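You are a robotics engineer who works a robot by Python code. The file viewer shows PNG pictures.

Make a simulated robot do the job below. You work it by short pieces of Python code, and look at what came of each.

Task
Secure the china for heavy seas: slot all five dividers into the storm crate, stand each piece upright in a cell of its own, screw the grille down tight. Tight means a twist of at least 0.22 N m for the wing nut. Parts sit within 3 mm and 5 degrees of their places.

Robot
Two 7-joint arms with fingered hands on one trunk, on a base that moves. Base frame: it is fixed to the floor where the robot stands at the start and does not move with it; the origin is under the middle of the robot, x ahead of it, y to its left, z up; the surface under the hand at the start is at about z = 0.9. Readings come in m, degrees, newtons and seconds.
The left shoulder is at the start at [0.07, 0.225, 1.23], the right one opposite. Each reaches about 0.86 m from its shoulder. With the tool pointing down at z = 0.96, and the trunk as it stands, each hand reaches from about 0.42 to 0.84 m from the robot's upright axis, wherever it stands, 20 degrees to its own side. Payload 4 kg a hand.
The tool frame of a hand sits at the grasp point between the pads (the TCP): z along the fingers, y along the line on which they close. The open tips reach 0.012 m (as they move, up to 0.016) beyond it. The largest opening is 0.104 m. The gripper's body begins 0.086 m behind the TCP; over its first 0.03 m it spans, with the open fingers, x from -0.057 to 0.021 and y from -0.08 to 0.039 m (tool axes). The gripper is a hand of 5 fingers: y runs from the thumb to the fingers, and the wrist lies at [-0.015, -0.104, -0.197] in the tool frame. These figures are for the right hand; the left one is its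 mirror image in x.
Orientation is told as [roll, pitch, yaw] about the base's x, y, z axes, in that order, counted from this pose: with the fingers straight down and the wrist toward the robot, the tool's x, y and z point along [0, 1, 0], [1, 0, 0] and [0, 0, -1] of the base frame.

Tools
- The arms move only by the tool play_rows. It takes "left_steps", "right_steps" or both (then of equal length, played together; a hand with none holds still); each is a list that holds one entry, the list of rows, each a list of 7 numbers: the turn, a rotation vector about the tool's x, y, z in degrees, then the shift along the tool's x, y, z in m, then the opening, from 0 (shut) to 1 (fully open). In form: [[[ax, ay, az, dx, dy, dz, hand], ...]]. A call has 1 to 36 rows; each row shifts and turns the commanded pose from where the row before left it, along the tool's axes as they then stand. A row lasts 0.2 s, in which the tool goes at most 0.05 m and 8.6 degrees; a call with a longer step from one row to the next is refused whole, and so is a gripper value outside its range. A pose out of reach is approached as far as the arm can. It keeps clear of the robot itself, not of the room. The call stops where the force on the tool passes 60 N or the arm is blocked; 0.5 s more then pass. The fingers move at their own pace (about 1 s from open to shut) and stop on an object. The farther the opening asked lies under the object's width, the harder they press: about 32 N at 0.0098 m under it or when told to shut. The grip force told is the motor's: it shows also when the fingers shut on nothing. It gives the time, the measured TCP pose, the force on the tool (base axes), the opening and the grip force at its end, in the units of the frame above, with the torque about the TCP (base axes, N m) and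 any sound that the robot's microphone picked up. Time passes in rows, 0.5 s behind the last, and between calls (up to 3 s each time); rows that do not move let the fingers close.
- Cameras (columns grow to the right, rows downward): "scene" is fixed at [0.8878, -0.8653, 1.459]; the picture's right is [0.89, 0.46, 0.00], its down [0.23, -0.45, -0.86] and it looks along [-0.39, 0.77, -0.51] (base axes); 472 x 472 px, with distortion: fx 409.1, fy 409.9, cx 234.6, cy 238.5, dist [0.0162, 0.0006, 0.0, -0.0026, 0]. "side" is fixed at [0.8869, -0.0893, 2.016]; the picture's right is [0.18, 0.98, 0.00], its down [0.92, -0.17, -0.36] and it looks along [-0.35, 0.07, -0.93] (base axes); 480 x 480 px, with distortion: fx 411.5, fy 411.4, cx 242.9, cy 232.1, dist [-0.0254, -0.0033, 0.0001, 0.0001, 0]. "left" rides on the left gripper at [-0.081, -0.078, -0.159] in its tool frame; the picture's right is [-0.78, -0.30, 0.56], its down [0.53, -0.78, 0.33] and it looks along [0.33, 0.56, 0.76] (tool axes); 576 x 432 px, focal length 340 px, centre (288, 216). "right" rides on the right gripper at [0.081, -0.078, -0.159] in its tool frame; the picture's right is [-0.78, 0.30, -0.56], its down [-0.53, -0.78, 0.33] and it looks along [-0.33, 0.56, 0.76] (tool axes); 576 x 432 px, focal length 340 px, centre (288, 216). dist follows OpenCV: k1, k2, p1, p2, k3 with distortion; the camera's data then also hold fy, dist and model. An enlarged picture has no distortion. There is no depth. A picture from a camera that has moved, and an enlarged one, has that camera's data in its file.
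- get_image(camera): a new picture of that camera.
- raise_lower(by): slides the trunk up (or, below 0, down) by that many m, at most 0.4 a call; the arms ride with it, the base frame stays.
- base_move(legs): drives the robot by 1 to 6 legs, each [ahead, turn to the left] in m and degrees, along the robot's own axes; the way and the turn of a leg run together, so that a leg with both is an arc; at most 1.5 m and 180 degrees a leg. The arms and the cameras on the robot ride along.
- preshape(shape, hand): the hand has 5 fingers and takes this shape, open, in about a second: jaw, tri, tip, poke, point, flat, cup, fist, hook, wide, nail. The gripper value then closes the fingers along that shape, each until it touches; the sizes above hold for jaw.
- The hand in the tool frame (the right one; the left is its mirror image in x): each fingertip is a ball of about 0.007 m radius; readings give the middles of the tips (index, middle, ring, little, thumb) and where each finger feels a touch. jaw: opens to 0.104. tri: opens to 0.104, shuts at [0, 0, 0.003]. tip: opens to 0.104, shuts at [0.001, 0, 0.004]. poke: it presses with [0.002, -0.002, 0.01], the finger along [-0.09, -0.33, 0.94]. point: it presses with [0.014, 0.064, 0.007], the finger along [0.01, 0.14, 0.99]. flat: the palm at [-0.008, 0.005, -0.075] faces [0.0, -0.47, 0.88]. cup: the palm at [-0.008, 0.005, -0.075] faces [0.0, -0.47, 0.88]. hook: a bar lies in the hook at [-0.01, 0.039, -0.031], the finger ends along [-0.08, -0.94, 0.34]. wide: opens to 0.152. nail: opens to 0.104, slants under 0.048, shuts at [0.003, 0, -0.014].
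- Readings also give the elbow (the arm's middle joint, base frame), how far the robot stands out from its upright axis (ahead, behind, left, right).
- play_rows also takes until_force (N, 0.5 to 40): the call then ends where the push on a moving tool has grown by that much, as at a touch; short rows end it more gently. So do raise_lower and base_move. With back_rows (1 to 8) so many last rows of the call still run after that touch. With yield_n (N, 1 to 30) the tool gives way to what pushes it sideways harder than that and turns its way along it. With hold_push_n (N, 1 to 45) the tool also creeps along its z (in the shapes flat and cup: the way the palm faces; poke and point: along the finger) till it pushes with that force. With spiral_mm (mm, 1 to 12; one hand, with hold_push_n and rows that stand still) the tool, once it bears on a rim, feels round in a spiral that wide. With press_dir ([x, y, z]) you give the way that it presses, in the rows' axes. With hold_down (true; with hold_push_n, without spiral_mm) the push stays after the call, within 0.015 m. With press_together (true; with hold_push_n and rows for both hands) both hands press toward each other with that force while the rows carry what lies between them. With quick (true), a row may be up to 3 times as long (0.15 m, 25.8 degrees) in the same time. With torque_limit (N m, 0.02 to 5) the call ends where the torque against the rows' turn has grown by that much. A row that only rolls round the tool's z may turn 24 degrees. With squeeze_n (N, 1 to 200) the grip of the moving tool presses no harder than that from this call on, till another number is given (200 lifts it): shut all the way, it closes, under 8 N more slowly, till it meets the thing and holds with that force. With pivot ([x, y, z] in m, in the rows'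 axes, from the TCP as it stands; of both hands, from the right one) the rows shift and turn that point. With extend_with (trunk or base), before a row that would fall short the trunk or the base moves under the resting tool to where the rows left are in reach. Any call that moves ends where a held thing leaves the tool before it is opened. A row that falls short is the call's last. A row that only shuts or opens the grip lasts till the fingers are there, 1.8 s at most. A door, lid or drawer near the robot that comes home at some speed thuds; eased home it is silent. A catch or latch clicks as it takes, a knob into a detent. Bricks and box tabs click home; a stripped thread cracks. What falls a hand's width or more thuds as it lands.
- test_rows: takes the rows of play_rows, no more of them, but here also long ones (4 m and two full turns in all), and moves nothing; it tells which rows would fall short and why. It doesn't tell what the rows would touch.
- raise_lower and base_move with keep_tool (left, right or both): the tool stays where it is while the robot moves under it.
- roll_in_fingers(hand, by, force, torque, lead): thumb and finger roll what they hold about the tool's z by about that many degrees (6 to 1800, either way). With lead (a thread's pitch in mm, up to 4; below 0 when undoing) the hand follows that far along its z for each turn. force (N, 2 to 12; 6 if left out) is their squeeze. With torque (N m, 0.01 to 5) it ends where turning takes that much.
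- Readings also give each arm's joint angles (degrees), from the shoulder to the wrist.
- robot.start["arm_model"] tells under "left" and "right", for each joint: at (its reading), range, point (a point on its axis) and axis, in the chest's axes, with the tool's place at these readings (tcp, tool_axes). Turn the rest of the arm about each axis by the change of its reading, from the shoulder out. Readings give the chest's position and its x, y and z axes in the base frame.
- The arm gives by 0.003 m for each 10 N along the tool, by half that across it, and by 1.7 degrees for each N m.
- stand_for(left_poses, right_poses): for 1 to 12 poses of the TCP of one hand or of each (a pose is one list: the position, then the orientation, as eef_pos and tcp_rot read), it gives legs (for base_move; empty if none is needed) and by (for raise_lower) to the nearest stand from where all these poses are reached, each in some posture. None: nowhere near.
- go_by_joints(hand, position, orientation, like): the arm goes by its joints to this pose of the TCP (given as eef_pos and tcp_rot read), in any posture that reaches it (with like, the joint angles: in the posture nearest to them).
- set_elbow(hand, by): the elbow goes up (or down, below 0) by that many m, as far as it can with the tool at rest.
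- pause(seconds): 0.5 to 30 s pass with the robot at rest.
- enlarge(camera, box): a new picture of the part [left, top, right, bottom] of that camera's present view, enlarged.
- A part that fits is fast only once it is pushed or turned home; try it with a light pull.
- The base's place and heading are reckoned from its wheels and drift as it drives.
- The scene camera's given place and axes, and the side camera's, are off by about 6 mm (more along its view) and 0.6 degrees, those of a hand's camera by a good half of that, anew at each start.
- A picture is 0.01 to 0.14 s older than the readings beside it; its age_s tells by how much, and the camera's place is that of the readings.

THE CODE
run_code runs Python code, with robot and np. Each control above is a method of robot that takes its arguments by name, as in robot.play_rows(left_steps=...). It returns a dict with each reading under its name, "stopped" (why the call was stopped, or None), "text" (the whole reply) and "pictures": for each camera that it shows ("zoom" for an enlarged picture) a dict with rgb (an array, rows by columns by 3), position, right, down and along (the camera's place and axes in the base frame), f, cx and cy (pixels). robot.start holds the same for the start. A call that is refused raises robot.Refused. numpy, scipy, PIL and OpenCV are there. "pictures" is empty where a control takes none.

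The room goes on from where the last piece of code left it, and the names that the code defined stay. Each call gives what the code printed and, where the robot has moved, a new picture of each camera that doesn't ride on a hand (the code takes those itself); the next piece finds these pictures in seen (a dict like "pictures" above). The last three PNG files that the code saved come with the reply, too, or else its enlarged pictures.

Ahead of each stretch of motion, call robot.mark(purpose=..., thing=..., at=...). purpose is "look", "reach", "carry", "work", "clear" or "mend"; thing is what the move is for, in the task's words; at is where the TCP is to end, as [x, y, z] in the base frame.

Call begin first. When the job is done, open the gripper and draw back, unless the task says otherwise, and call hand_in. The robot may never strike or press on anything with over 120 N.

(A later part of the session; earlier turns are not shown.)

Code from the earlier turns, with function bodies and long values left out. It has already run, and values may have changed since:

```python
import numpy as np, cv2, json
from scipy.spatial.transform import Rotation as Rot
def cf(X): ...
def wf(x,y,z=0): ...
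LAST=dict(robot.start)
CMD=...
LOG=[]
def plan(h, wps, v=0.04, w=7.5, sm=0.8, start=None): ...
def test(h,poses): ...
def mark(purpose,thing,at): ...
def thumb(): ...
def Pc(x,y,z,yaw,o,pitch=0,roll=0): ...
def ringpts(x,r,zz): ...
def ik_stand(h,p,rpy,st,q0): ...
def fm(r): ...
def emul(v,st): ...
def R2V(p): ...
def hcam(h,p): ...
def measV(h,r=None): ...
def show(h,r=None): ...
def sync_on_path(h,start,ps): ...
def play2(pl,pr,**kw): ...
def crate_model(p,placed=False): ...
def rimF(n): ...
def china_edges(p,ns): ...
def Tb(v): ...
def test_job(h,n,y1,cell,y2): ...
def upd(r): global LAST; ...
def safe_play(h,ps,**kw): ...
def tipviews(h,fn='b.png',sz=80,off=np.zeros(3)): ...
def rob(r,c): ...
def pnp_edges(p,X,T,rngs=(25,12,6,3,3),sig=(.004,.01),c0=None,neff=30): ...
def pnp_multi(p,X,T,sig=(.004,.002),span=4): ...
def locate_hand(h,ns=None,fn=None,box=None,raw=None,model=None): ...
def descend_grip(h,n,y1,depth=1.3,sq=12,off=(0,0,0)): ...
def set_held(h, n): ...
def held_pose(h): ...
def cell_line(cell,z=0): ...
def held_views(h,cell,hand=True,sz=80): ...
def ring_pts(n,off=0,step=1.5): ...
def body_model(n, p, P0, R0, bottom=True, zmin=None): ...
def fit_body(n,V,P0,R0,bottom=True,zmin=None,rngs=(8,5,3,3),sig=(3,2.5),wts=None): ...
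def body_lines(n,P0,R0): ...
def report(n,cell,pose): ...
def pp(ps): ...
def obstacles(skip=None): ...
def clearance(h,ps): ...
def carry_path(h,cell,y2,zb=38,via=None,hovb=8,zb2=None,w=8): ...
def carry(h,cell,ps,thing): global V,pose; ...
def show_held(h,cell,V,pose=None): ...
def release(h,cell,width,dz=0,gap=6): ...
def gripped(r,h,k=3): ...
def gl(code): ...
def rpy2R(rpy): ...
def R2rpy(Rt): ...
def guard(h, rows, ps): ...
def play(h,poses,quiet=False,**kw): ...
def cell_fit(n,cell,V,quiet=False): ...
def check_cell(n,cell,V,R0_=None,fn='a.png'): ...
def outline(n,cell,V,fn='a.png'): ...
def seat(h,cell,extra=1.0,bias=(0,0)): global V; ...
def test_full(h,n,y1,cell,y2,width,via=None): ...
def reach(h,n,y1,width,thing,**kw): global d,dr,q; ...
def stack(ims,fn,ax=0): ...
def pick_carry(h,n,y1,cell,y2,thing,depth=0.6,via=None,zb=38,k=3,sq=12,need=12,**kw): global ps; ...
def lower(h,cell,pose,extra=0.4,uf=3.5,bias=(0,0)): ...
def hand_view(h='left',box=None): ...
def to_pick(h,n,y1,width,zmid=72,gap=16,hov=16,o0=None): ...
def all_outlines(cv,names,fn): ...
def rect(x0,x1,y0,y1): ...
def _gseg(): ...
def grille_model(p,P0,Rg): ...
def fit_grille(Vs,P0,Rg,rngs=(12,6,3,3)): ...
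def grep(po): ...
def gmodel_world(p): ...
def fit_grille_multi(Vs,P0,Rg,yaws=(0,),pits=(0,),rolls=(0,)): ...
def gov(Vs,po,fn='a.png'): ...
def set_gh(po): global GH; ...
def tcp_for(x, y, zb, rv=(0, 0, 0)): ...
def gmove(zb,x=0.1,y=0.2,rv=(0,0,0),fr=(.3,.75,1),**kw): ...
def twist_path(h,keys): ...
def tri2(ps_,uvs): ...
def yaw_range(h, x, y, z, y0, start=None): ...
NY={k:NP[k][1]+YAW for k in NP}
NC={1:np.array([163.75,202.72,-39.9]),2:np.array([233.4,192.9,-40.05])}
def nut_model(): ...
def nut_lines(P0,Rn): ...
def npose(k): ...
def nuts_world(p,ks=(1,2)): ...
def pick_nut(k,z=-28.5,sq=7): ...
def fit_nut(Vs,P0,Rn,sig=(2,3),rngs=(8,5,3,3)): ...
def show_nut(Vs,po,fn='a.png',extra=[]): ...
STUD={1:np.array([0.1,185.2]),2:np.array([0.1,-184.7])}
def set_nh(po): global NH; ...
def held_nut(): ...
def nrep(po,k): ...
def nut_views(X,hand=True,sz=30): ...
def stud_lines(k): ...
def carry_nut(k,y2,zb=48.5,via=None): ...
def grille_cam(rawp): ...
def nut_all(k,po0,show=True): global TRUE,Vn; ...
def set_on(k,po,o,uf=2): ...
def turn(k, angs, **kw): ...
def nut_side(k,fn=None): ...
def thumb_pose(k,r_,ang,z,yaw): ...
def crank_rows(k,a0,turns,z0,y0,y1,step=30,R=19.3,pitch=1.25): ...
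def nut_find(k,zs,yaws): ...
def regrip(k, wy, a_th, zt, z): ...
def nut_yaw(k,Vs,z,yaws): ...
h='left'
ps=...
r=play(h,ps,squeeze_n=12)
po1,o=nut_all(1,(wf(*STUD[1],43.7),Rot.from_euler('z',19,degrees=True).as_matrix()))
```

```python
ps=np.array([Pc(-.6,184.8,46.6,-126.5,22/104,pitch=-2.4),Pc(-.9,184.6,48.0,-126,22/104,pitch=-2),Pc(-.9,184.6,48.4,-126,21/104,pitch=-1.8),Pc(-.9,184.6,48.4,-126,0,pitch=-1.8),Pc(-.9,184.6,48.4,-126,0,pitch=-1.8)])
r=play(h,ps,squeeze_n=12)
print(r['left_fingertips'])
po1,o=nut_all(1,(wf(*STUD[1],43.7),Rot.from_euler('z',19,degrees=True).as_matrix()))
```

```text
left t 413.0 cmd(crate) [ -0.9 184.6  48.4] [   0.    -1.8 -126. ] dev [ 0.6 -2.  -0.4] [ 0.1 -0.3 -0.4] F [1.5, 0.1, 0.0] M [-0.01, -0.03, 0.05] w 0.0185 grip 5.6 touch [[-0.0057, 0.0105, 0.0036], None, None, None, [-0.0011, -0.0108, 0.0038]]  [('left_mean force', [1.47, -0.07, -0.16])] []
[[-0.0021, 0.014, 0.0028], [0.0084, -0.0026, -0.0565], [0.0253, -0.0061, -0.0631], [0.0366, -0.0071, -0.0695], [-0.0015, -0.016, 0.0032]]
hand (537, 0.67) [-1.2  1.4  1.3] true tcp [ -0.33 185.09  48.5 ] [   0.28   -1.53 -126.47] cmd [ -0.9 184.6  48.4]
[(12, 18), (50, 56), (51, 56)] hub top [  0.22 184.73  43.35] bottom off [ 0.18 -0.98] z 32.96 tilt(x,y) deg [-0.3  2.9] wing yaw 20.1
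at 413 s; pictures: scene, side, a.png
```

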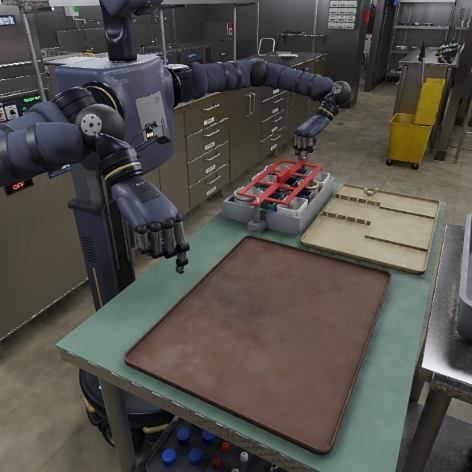

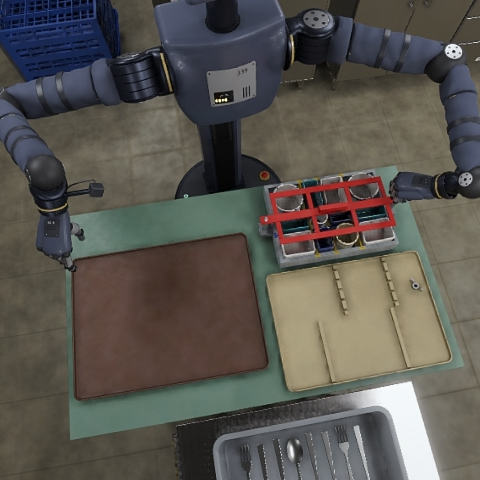

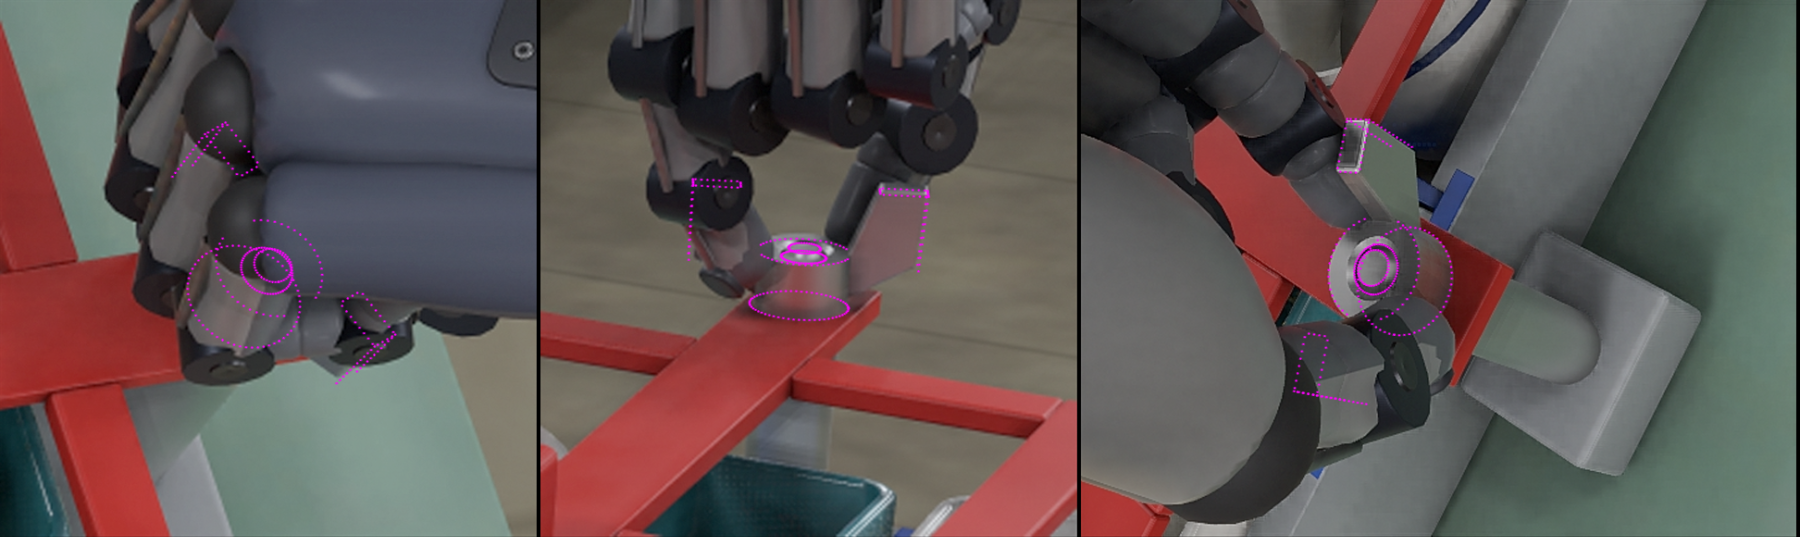

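```python
def vturn(angs,**kw):
    a=np.cumsum(angs);ps=twist_path('left',[((0,0,-x),(0,0,0)) for x in a]);y0=CMD['left']['rpy'][2];m0=LAST['left_tcp_rot'][2]
    st=dict(CMD['left']);r=play('left',ps,quiet=True,**kw)
    if r['stopped']:
        d=(m0-r['left_tcp_rot'][2]+180)%360-180;CMD['left']['rpy']=np.r_[st['rpy'][:2],y0-d]
    show('left',r);print(np.array(r['left_fingertips'])[[0,4]]*1000);return r
r=vturn([0,1.5,2,2,2,2,2,2,2,1.5],torque_limit=.3)
po1,o=nut_all(1,(wf(*STUD[1],43.7),Rot.from_euler('z',17,degrees=True).as_matrix()))
```

```text
left t 416.0 cmd(crate) [ -0.9 184.6  48.4] [   0.    -1.8 -143. ] dev [ 3.3 -3.6  0.4] [ 0.2 -0.4  0.4] F [7.9, -3.8, -0.1] M [0.04, -0.06, 0.23] w 0.0153 grip 11.9 touch [[-0.0038, 0.0121, 0.0028], None, None, None, [-0.0031, -0.0107, 0.0036]]  [] []
[[ -1.1  13.7   3.1]
 [ -6.7 -14.    3. ]]
hand (358, 0.74) [-1.   1.9  0.7] true tcp [  1.42 183.28  49.03] [   0.03   -1.33 -142.57] cmd [ -0.9 184.6  48.4]
[(20, 26), (37, 41), (40, 55)] hub top [  0.24 185.4   43.71] bottom off [0.21 0.39] z 33.31 tilt(x,y) deg [-0.4 -1.1] wing yaw 17.2
at 416 s; pictures: scene, side, a.png
```

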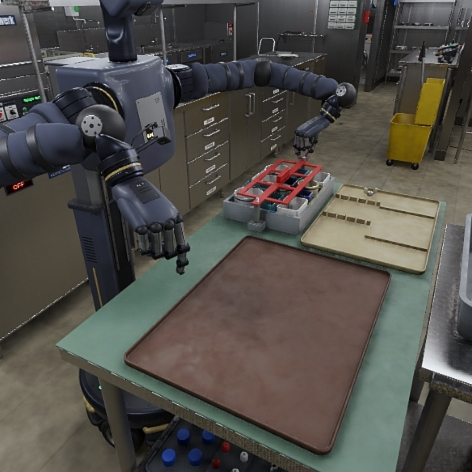

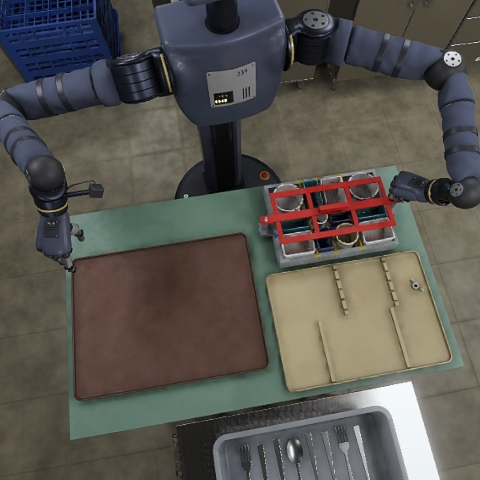

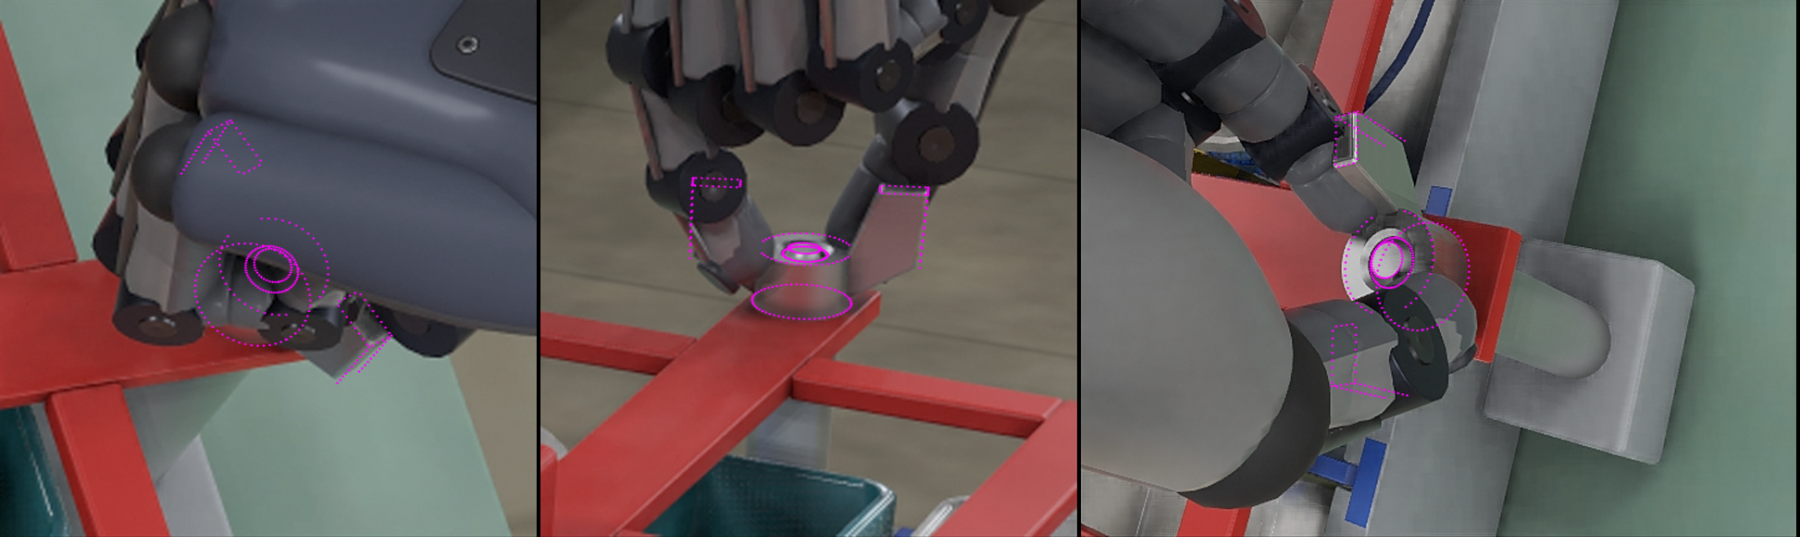

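```python
def tq(k,r=None):
    r=r or LAST;d=TRUE[0]-wf(*STUD[k],44);F=np.array(r.get('left_mean force') or r['left_ft_force']);return r['left_moment'][2]+d[0]*F[1]-d[1]*F[0]
ps=twist_path(h,[((0,0,-a),(.7*a/10*.9,-.7*a/10*.45,0)) for a in (1.5,3.5,5.5,7.5,9,10,10,10)])
r=play(h,ps);print(np.array(r['left_fingertips'])[[0,4]]*1000)
po1,o=nut_all(1,(wf(*STUD[1],43.7),Rot.from_euler('z',15,degrees=True).as_matrix()));print('torque about stud',tq(1))
```

```text
left t 417.7 cmd(crate) [ -0.3 184.3  48.4] [   0.    -1.8 -153. ] dev [ 3.3 -4.3  0.3] [ 0.3 -0.3  0.2] F [4.9, -3.2, 2.0] M [0.01, 0.0, 0.28] w 0.0152 grip 12.0 touch [[-0.0044, 0.012, 0.0033], None, None, None, [-0.005, -0.01, 0.0034]]  [('left_mean force', [4.85, -3.95, 0.79])] []
[[ -1.1  13.7   3.1]
 [ -8.1 -12.5   3.3]]
hand (302, 0.54) [-1.2  1.7 -0.2] true tcp [  1.74 182.27  48.8 ] [  -0.02   -1.4  -152.83] cmd [ -0.27 184.28  48.4 ]
[(21, 24), (37, 57), (40, 47)] hub top [ -0.28 185.29  43.81] bottom off [-0.49 -0.24] z 33.42 tilt(x,y) deg [0.6 1.9] wing yaw 12.7
torque about stud 0.28802833626531515
at 418 s; pictures: scene, side, a.png
```

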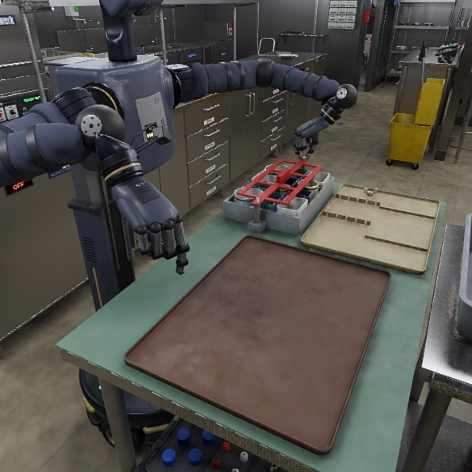

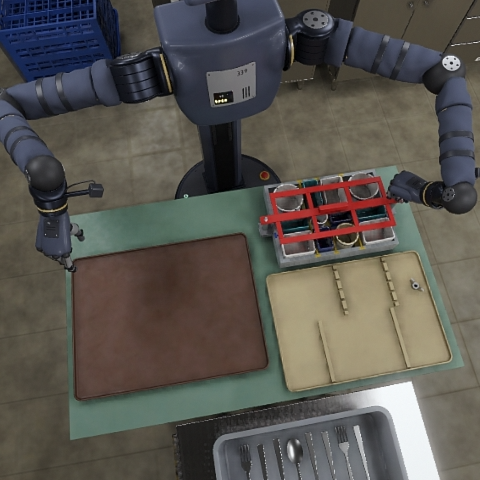

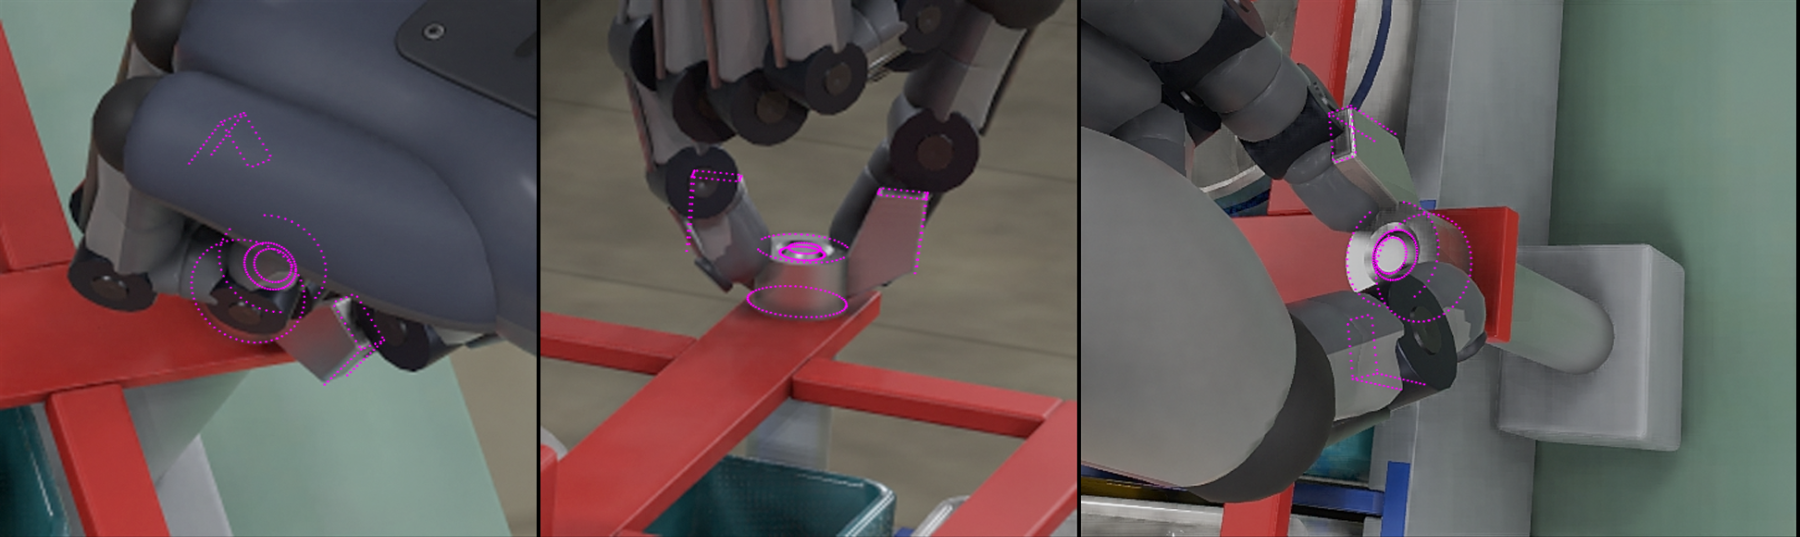

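```python
ps=twist_path(h,[((0,0,-a),(0,0,0)) for a in (1.5,3.5,5.5,7.5,9.5,11,11,11)])
r=play(h,ps);print(np.array(r['left_fingertips'])[[0,4]]*1000)
po1,o=nut_all(1,(wf(*STUD[1],43.7),Rot.from_euler('z',7,degrees=True).as_matrix()));print('torque about stud',tq(1))
```

```text
left t 419.4 cmd(crate) [ -0.3 184.3  48.4] [   0.    -1.8 -164. ] dev [ 1.8 -5.3  0.2] [ 0.6 -0.3  0.5] F [3.1, -5.9, -0.2] M [0.0, -0.01, 0.25] w 0.0145 grip 12.0 touch [[-0.0042, 0.0121, 0.0025], None, None, None, [-0.0057, -0.0107, 0.0024]]  [('left_mean force', [3.27, -6.04, -0.38])] []
[[ -1.1  13.7   3.1]
 [ -8.2 -13.5   2. ]]
hand (282, 0.73) [0.2 2.3 1.4] true tcp [  1.96 181.44  49.15] [  -0.43   -1.45 -163.48] cmd [ -0.27 184.28  48.4 ]
[(15, 21), (41, 51), (22, 42)] hub top [  0.07 185.32  43.67] bottom off [0.11 0.24] z 33.27 tilt(x,y) deg [-0.7 -0.7] wing yaw 6.9
torque about stud 0.2514914417492191
at 419 s; pictures: scene, side, a.png
```

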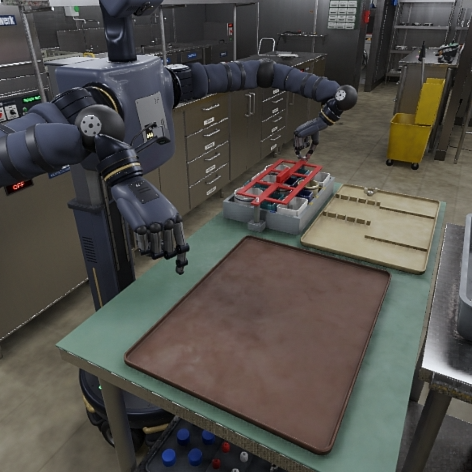

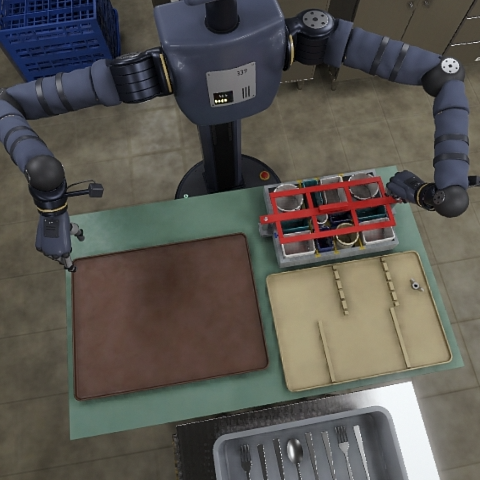

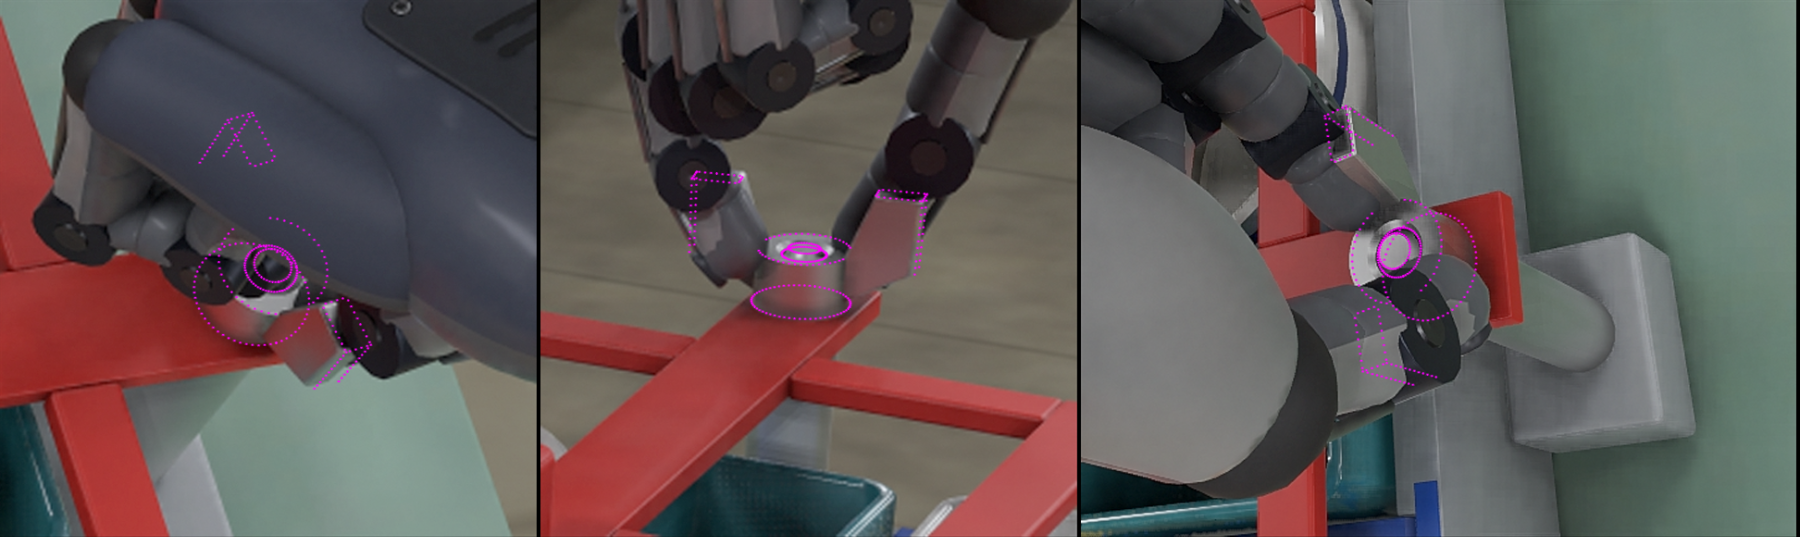

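```python
def avg_ft(n=12):
    F=[];M=[];T=[]
    for i in range(n):
        r=robot.get_image(camera='left');F.append(r['left_ft_force']);M.append(r['left_moment']);T.append(r['time'])
    F=np.array(F);M=np.array(M);print('t',T[0],T[-1],'F',F.mean(0).round(2),F.std(0).round(2),'M',M.mean(0).round(3),M.std(0).round(3));return F.mean(0),M.mean(0)
r=robot.get_image(camera='left');print([k for k in r.keys()])
try: F,M=avg_ft()
except Exception as e: print(e)
print([(l['time'],l['left_tcp_rot'][2],l['left_moment'][2],l['left_grip_force']) for l in LOG[-22:]])
```

```text
['stopped', 'text', 'taken', 'pictures']
'left_ft_force'
[(367.2, 74.8, -0.04, 7.2), (369.8, 74.8, -0.01, 7.6), (372.6, -30.1, 0.03, 6.8), (375.3, -180.0, 0.01, 7.4), (376.8, -179.8, 0.02, 0.1), (383.1, -50.2, 0.0, 0.0), (387.7, 72.0, 0.04, 0.1), (389.5, 84.6, 0.0, 0.1), (390.4, 79.8, 0.02, 0.0), (391.9, 79.8, 0.04, 14.4), (395.4, 26.2, 0.07, 14.0), (401.2, -36.0, 0.0, 5.5), (402.9, -42.9, 0.0, 0.1), (405.7, -115.5, -0.01, 0.1), (406.8, -118.1, 0.04, 0.0), (408.1, -118.1, 0.01, 12.2), (409.0, -122.0, 0.05, 11.8), (411.2, -127.2, 0.09, 12.1), (413.0, -126.4, 0.05, 5.6), (416.0, -142.6, 0.23, 11.9), (417.7, -152.8, 0.28, 12.0), (419.4, -163.5, 0.25, 12.0)]
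at 419 s; pictures: none, as the robot has not moved
```

```python
def avg_ft(n=5):
    F=[];M=[]
    for i in range(n):
        r=upd(robot.pause(seconds=.5));F.append(r['left_ft_force']);M.append(r['left_moment'])
    F=np.array(F);M=np.array(M);print('t',r['time'],'F',F.mean(0).round(2),'Mz',M[:,2],M.mean(0).round(3));return F.mean(0),M.mean(0)
F,M=avg_ft();print([l for l in LAST['text'].split('\n') if 'mean' in l])
```

```text
t 422.1 F [ 3.38 -4.7   0.12] Mz [0.21 0.21 0.19 0.25 0.21] [ 0.014 -0.032  0.214]
['left_mean force: [3.43, -4.38, 0.36]', 'right_mean force: [-0.2, -0.16, 0.61]']
at 422 s; pictures: scene, side
```

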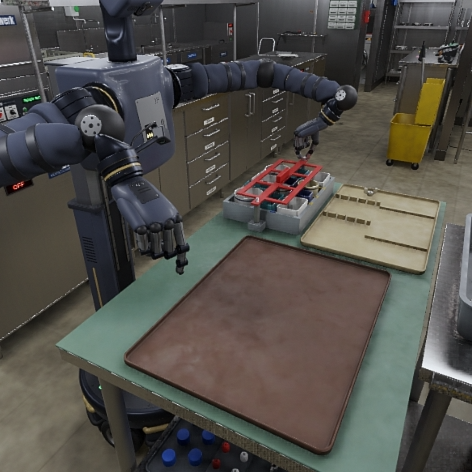

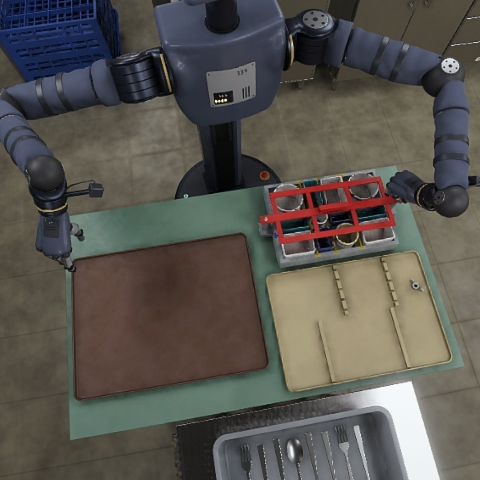

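```python
r=vturn([1.5,2.5,2.5,2.5,2.5,2.5,2.5,2.5,2],torque_limit=.2)
po1,o=nut_all(1,(wf(*STUD[1],43.7),Rot.from_euler('z',CMD[h]['rpy'][2]+167,degrees=True).as_matrix()));print('torque about stud',tq(1),LAST["left joints allow a turn about the tool's z of"])
```

```text
left t 423.6 cmd(crate) [ -0.3 184.3  48.4] [   0.    -1.8 -170.6] dev [ 0.1 -5.8  0.7] [ 0.1 -0.3  0.4] F [4.0, -4.1, -0.6] M [0.01, -0.04, 0.3] w 0.0142 grip 11.9 touch [[-0.0058, 0.0137, 0.0017], None, None, None, [-0.0074, -0.0118, 0.0026]] | STOP stopped in row 4 (left hand): the torque grew by the amount asked; the commanded pose is now the measured one [] []
[[ -1.1  13.7   3.1]
 [ -9.6 -11.8   3.2]]
hand (274, 0.78) [-0.1  0.7  0.5] true tcp [  1.48 180.38  49.36] [   0.05   -1.51 -170.43] cmd [ -0.27 184.28  48.4 ]
[(24, 30), (29, 45), (41, 50)] hub top [ -0.29 184.79  43.46] bottom off [-0.44 -0.68] z 33.06 tilt(x,y) deg [0.3 1.5] wing yaw -0.1
torque about stud 0.31396596289370393 [30.0, -300.0]
at 424 s; pictures: scene, side, a.png
```

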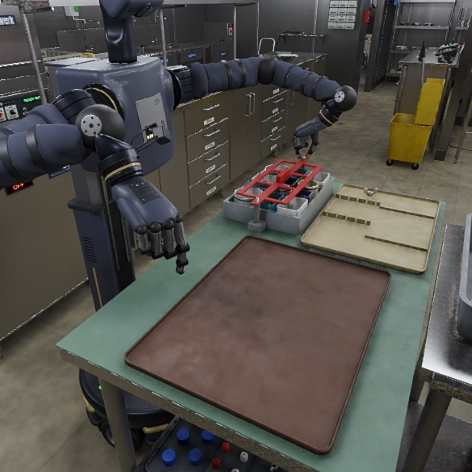

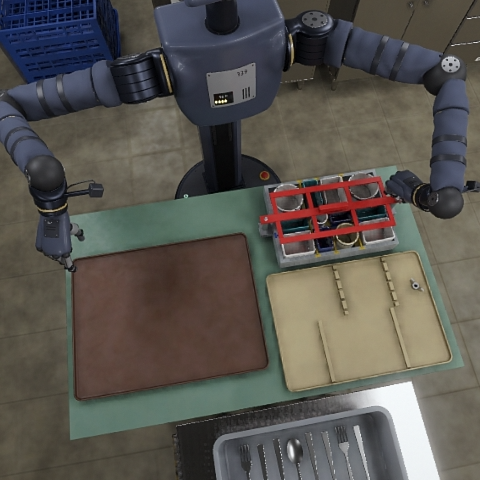

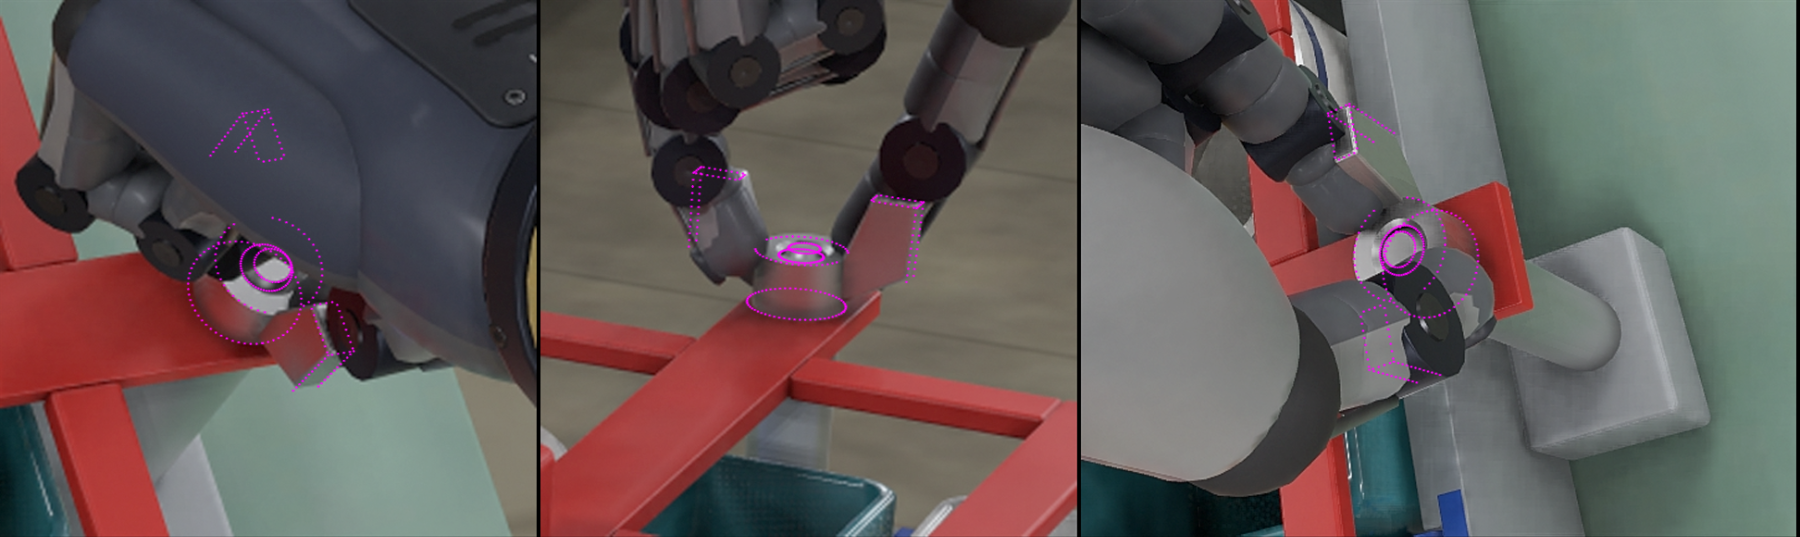

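```python
ps=twist_path(h,[((0,0,-a),(0,.4*a/8,0)) for a in (1.5,3.3,5.1,6.8,8)])
r=play(h,ps);print(np.array(r['left_fingertips'])[[0,4]]*1000)
po1,o=nut_all(1,(wf(*STUD[1],43.7),Rot.from_euler('z',-6,degrees=True).as_matrix()));print('torque about stud',tq(1))
F,M=avg_ft(3)
```

```text
left t 425.1 cmd(crate) [ -0.3 184.7  48.4] [   0.    -1.8 -178.6] dev [ 0.2 -8.1 -0.3] [ 0.3 -0.2  0.3] F [0.6, -6.0, -0.2] M [0.05, 0.03, 0.46] w 0.0109 grip 9.7 touch [[-0.0045, 0.0139, 0.0008], None, None, None, [-0.007, -0.0175, 0.0042]]  [] []
[[ -0.5  13.3   3.7]
 [-12.2 -12.    3.4]]
hand (230, 0.8) [-1.5  1.8  1.8] true tcp [  0.64 179.25  49.84] [  -0.27   -1.62 -178.42] cmd [ -0.27 184.69  48.4 ]
[(24, 33), (33, 46), (37, 44)] hub top [ -0.22 184.88  43.39] bottom off [-0.37 -0.67] z 33.0 tilt(x,y) deg [0.3 1.9] wing yaw -3.1
torque about stud 0.46085916305265096
t 426.7 F [ 0.47 -7.03  1.6 ] Mz [0.44 0.43 0.42] [ 0.083 -0.01   0.43 ]
at 427 s; pictures: scene, side, a.png
```

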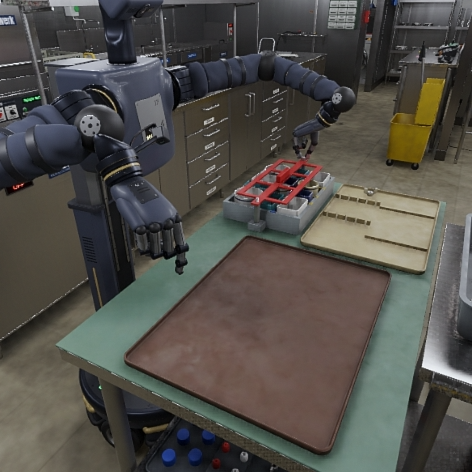

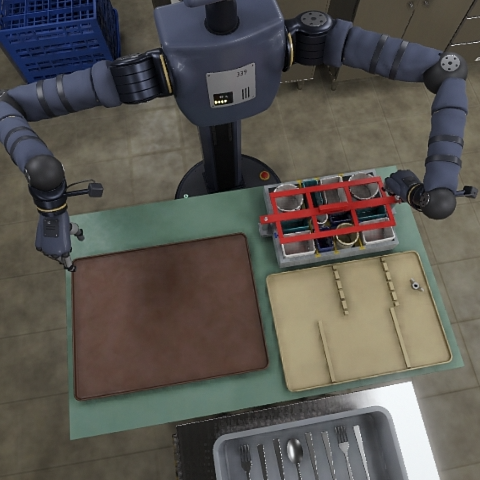

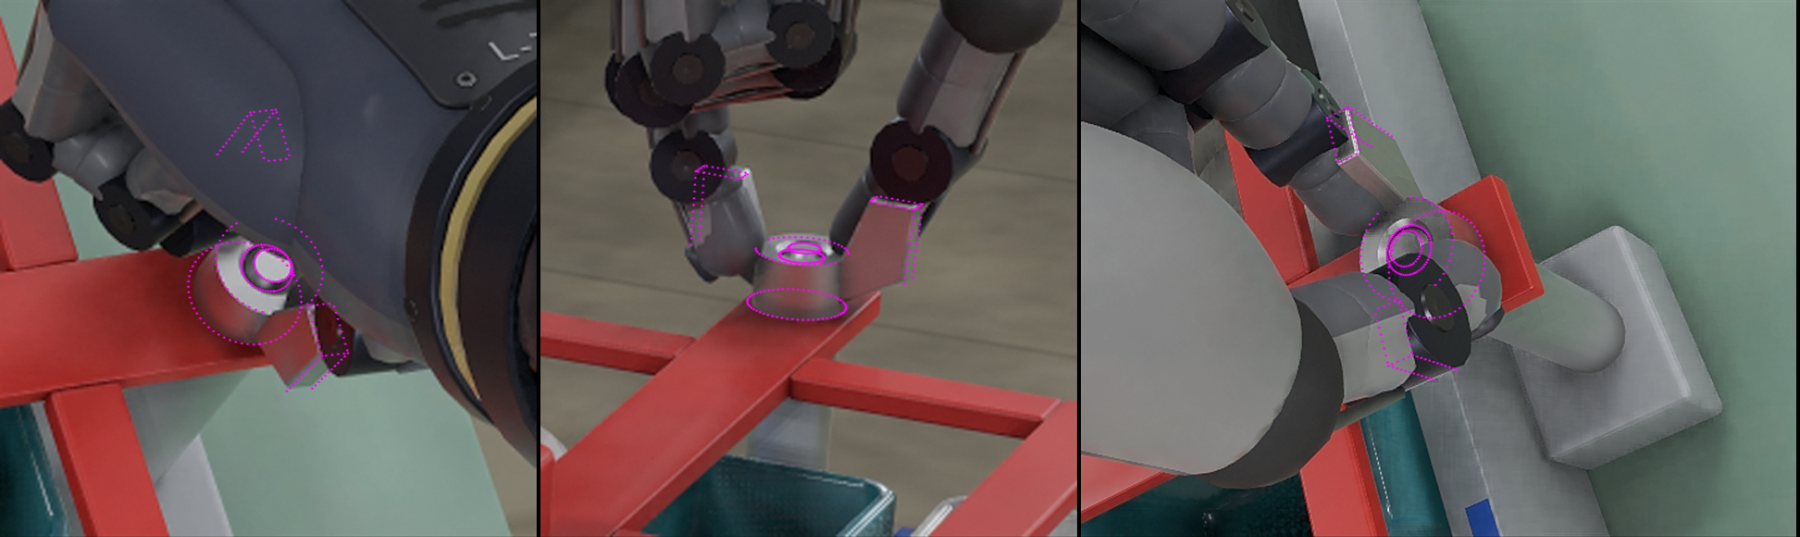

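```python
c=cf(CMD[h]['p'])
ps0=np.array([Pc(c[0],c[1],c[2],-173,0,pitch=-1.8),Pc(c[0],c[1]+.3,c[2],-165,12/104,pitch=-1.8),Pc(c[0]-.3,c[1]+.5,c[2]+.3,-157,22/104,pitch=-1.6),Pc(c[0]-.6,c[1]+.5,c[2]+1.5,-149,25/104,pitch=-1.4),Pc(c[0]-.8,c[1]+.5,c[2]+6,-141,27/104,pitch=-1.2),Pc(c[0]-.8,c[1]+.5,c[2]+15,-133,29/104,pitch=-1),Pc(c[0],c[1]+.5,c[2]+27,-125,32/104,pitch=-.8)])
st=dict(p=ps0[-1,:3],rpy=ps0[-1,3:6],o=ps0[-1,6])
a=NC[2]
ps1=plan(h,[(wf(25,187,88),[0,0,-108],.35),(wf(150,191,75),[0,0,-40],.5),(wf(a[0]-8,a[1],25),[0,0,12],60/104),(wf(a[0],a[1],-11),[0,0,NY[2]],60/104,.015)],w=8.2,sm=.5,start=st)
ps=np.vstack([ps0,ps1[1:]]);pp(ps);print(test(h,ps)[:300])
```

```text
[[  -0.27  184.69   48.4     0.     -1.8  -173.      0.  ]
 [  -0.27  184.99   48.4     0.     -1.8  -165.      0.12]
 [  -0.57  185.19   48.7     0.     -1.6  -157.      0.21]
 [  -0.87  185.19   49.9     0.     -1.4  -149.      0.24]
 [  -1.07  185.19   54.4     0.     -1.2  -141.      0.26]
 [  -1.07  185.19   63.4     0.     -1.   -133.      0.28]
 [  -0.27  185.19   75.4     0.     -0.8  -125.      0.31]
 [  14.57  186.25   82.79    0.     -0.33 -115.02    0.33]
 [  27.28  187.01   86.85    0.     -0.05 -106.96    0.35]
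 [  41.75  187.54   86.26    0.      0.    -98.89    0.37]
 [  56.59  188.01   84.71    0.      0.    -90.82    0.39]
 [  71.42  188.49   83.17    0.      0.    -82.75    0.41]
 [  86.26  188.96   81.63    0.      0.    -74.68    0.42]
 [ 101.09  189.43   80.09    0.      0.    -66.61    0.44]
 [ 115.93  189.91   78.54    0.      0.    -58.54    0.46]
 [ 130.76  190.38   77.      0.      0.    -50.46    0.48]
 [ 145.38  190.85   75.02    0.      0.    -42.39    0.49]
 [ 158.2   191.21   69.49    0.      0.    -34.32    0.51]
 [ 169.93  191.5    61.78    0.      0.    -26.25    0.52]
 [ 181.63  191.8    54.02    0.      0.    -18.18    0.53]
 [ 193.34  192.09   46.26    0.      0.    -10.11    0.54]
 [ 205.04  192.39   38.5     0.      0.     -2.04    0.56]
 [ 216.69  192.68   30.7     0.      0.      6.02    0.57]
 [ 225.54  192.88   20.71    0.      0.     13.65    0.58]
 [ 229.44  192.9     6.84    0.      0.     20.51    0.58]
 [ 232.36  192.9    -6.3     0.      0.     26.67    0.58]
 [ 233.4   192.9   -11.      0.      0.     28.88    0.58]]
every row is in reach
left fingertips at the last pose, as now bent (base frame): [[0.725, 0.425, 0.941], [0.706, 0.424, 0.999], [0.696, 0.438, 1.006], [0.69, 0.447, 1.012], [0.711, 0.403, 0.943]]
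at 427 s; pictures: scene, side
```

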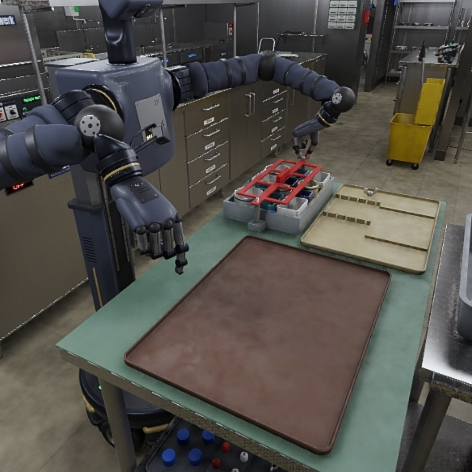

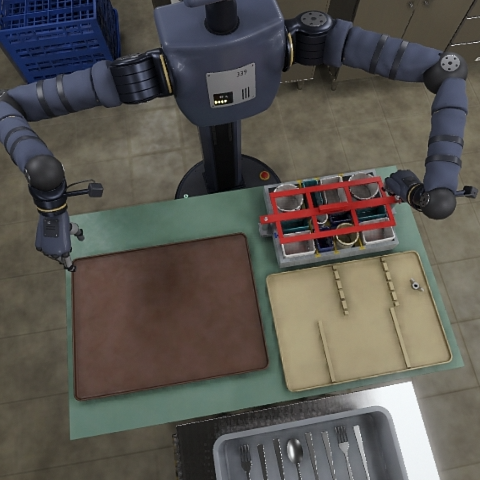

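```python
mark('clear','wing nut 1',ps0[-1,:3])
r=play(h,ps0)
if not r['stopped']:
    mark('reach','wing nut 2',wf(a[0],a[1],-28.5))
    r=play(h,ps1[1:])
    q,d,dr=locate_hand(h,model=lambda p:nuts_world(p,(2,)),fn='b.png')
Vs=nut_views(wf(*STUD[1],44),hand=False);po1=nut_yaw(1,Vs,43.6,range(-12,9,4))
```

```text
left t 428.4 cmd(crate) [ -0.3 185.2  75.4] [   0.    -0.8 -125. ] dev [ 0.7 -4.9 -0.4] [-0.  -0.2 -0.4] F [0.5, 0.3, -1.1] M [-0.04, 0.01, 0.02] w 0.0336 grip 0.1 touch None  [] []
Traceback (most recent call last):
  File "code193", line 5, in <module>
    r=play(h,ps1[1:])
  File "code96", line 13, in play
    r=upd(robot.play_rows(**{h+'_steps':[rows]},**kw))
          ~~~~~~~~~~~~~~~^^^^^^^^^^^^^^^^^^^^^^^^^^^^
Refused: row 1 steps farther than a row can; nothing moved
at 428 s; pictures: scene, side
```

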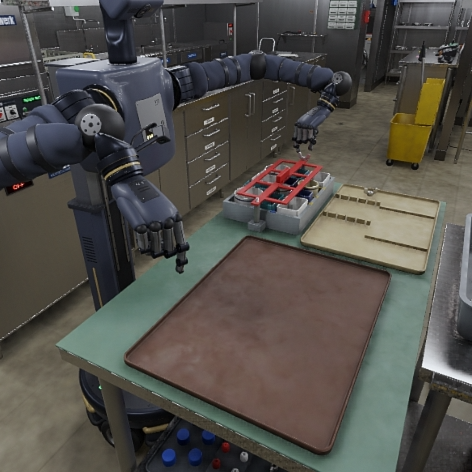

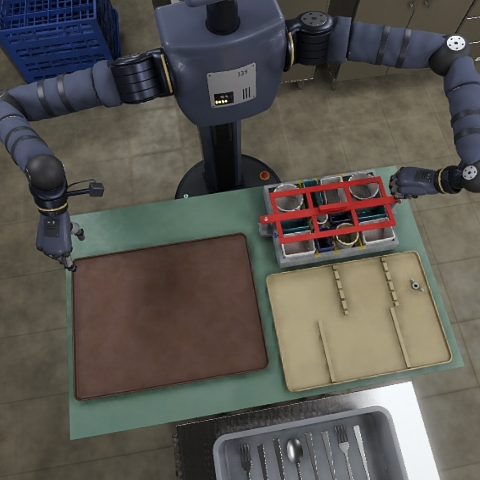

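```python
CMD[h]['p']+=np.array([0,-.0025,0])
r=play(h,ps1)
q,d,dr=locate_hand(h,model=lambda p:nuts_world(p,(2,)),fn='b.png')
Vs=nut_views(wf(*STUD[1],44),hand=False);po1=nut_yaw(1,Vs,43.6,range(-12,9,4))
```

```text
left t 433.0 cmd(crate) [233.4 192.9 -11. ] [ 0.    0.   28.88] dev [ 1.6 -5.   1.5] [ 0.1 -0.3 -0.7] F [0.4, -0.1, 0.3] M [-0.03, -0.01, 0.02] w 0.0589 grip 0.0 touch None  [] []
locate (78, 0.63) cam corr [-1.6  1.5 -0.7] [-0.01  0.01 -0.03] true-cmd [ 1.  -1.5 -0.5] [ 0.02 -0.33 -0.55]
[(68, 81), (67, 77)] hub top [ -0.03 185.45  43.74] bottom off [-0.11  0.4 ] z 33.34 tilt(x,y) deg [-0.1 -0.9] wing yaw -4.3
at 433 s; pictures: scene, side, b.png, a.png
```

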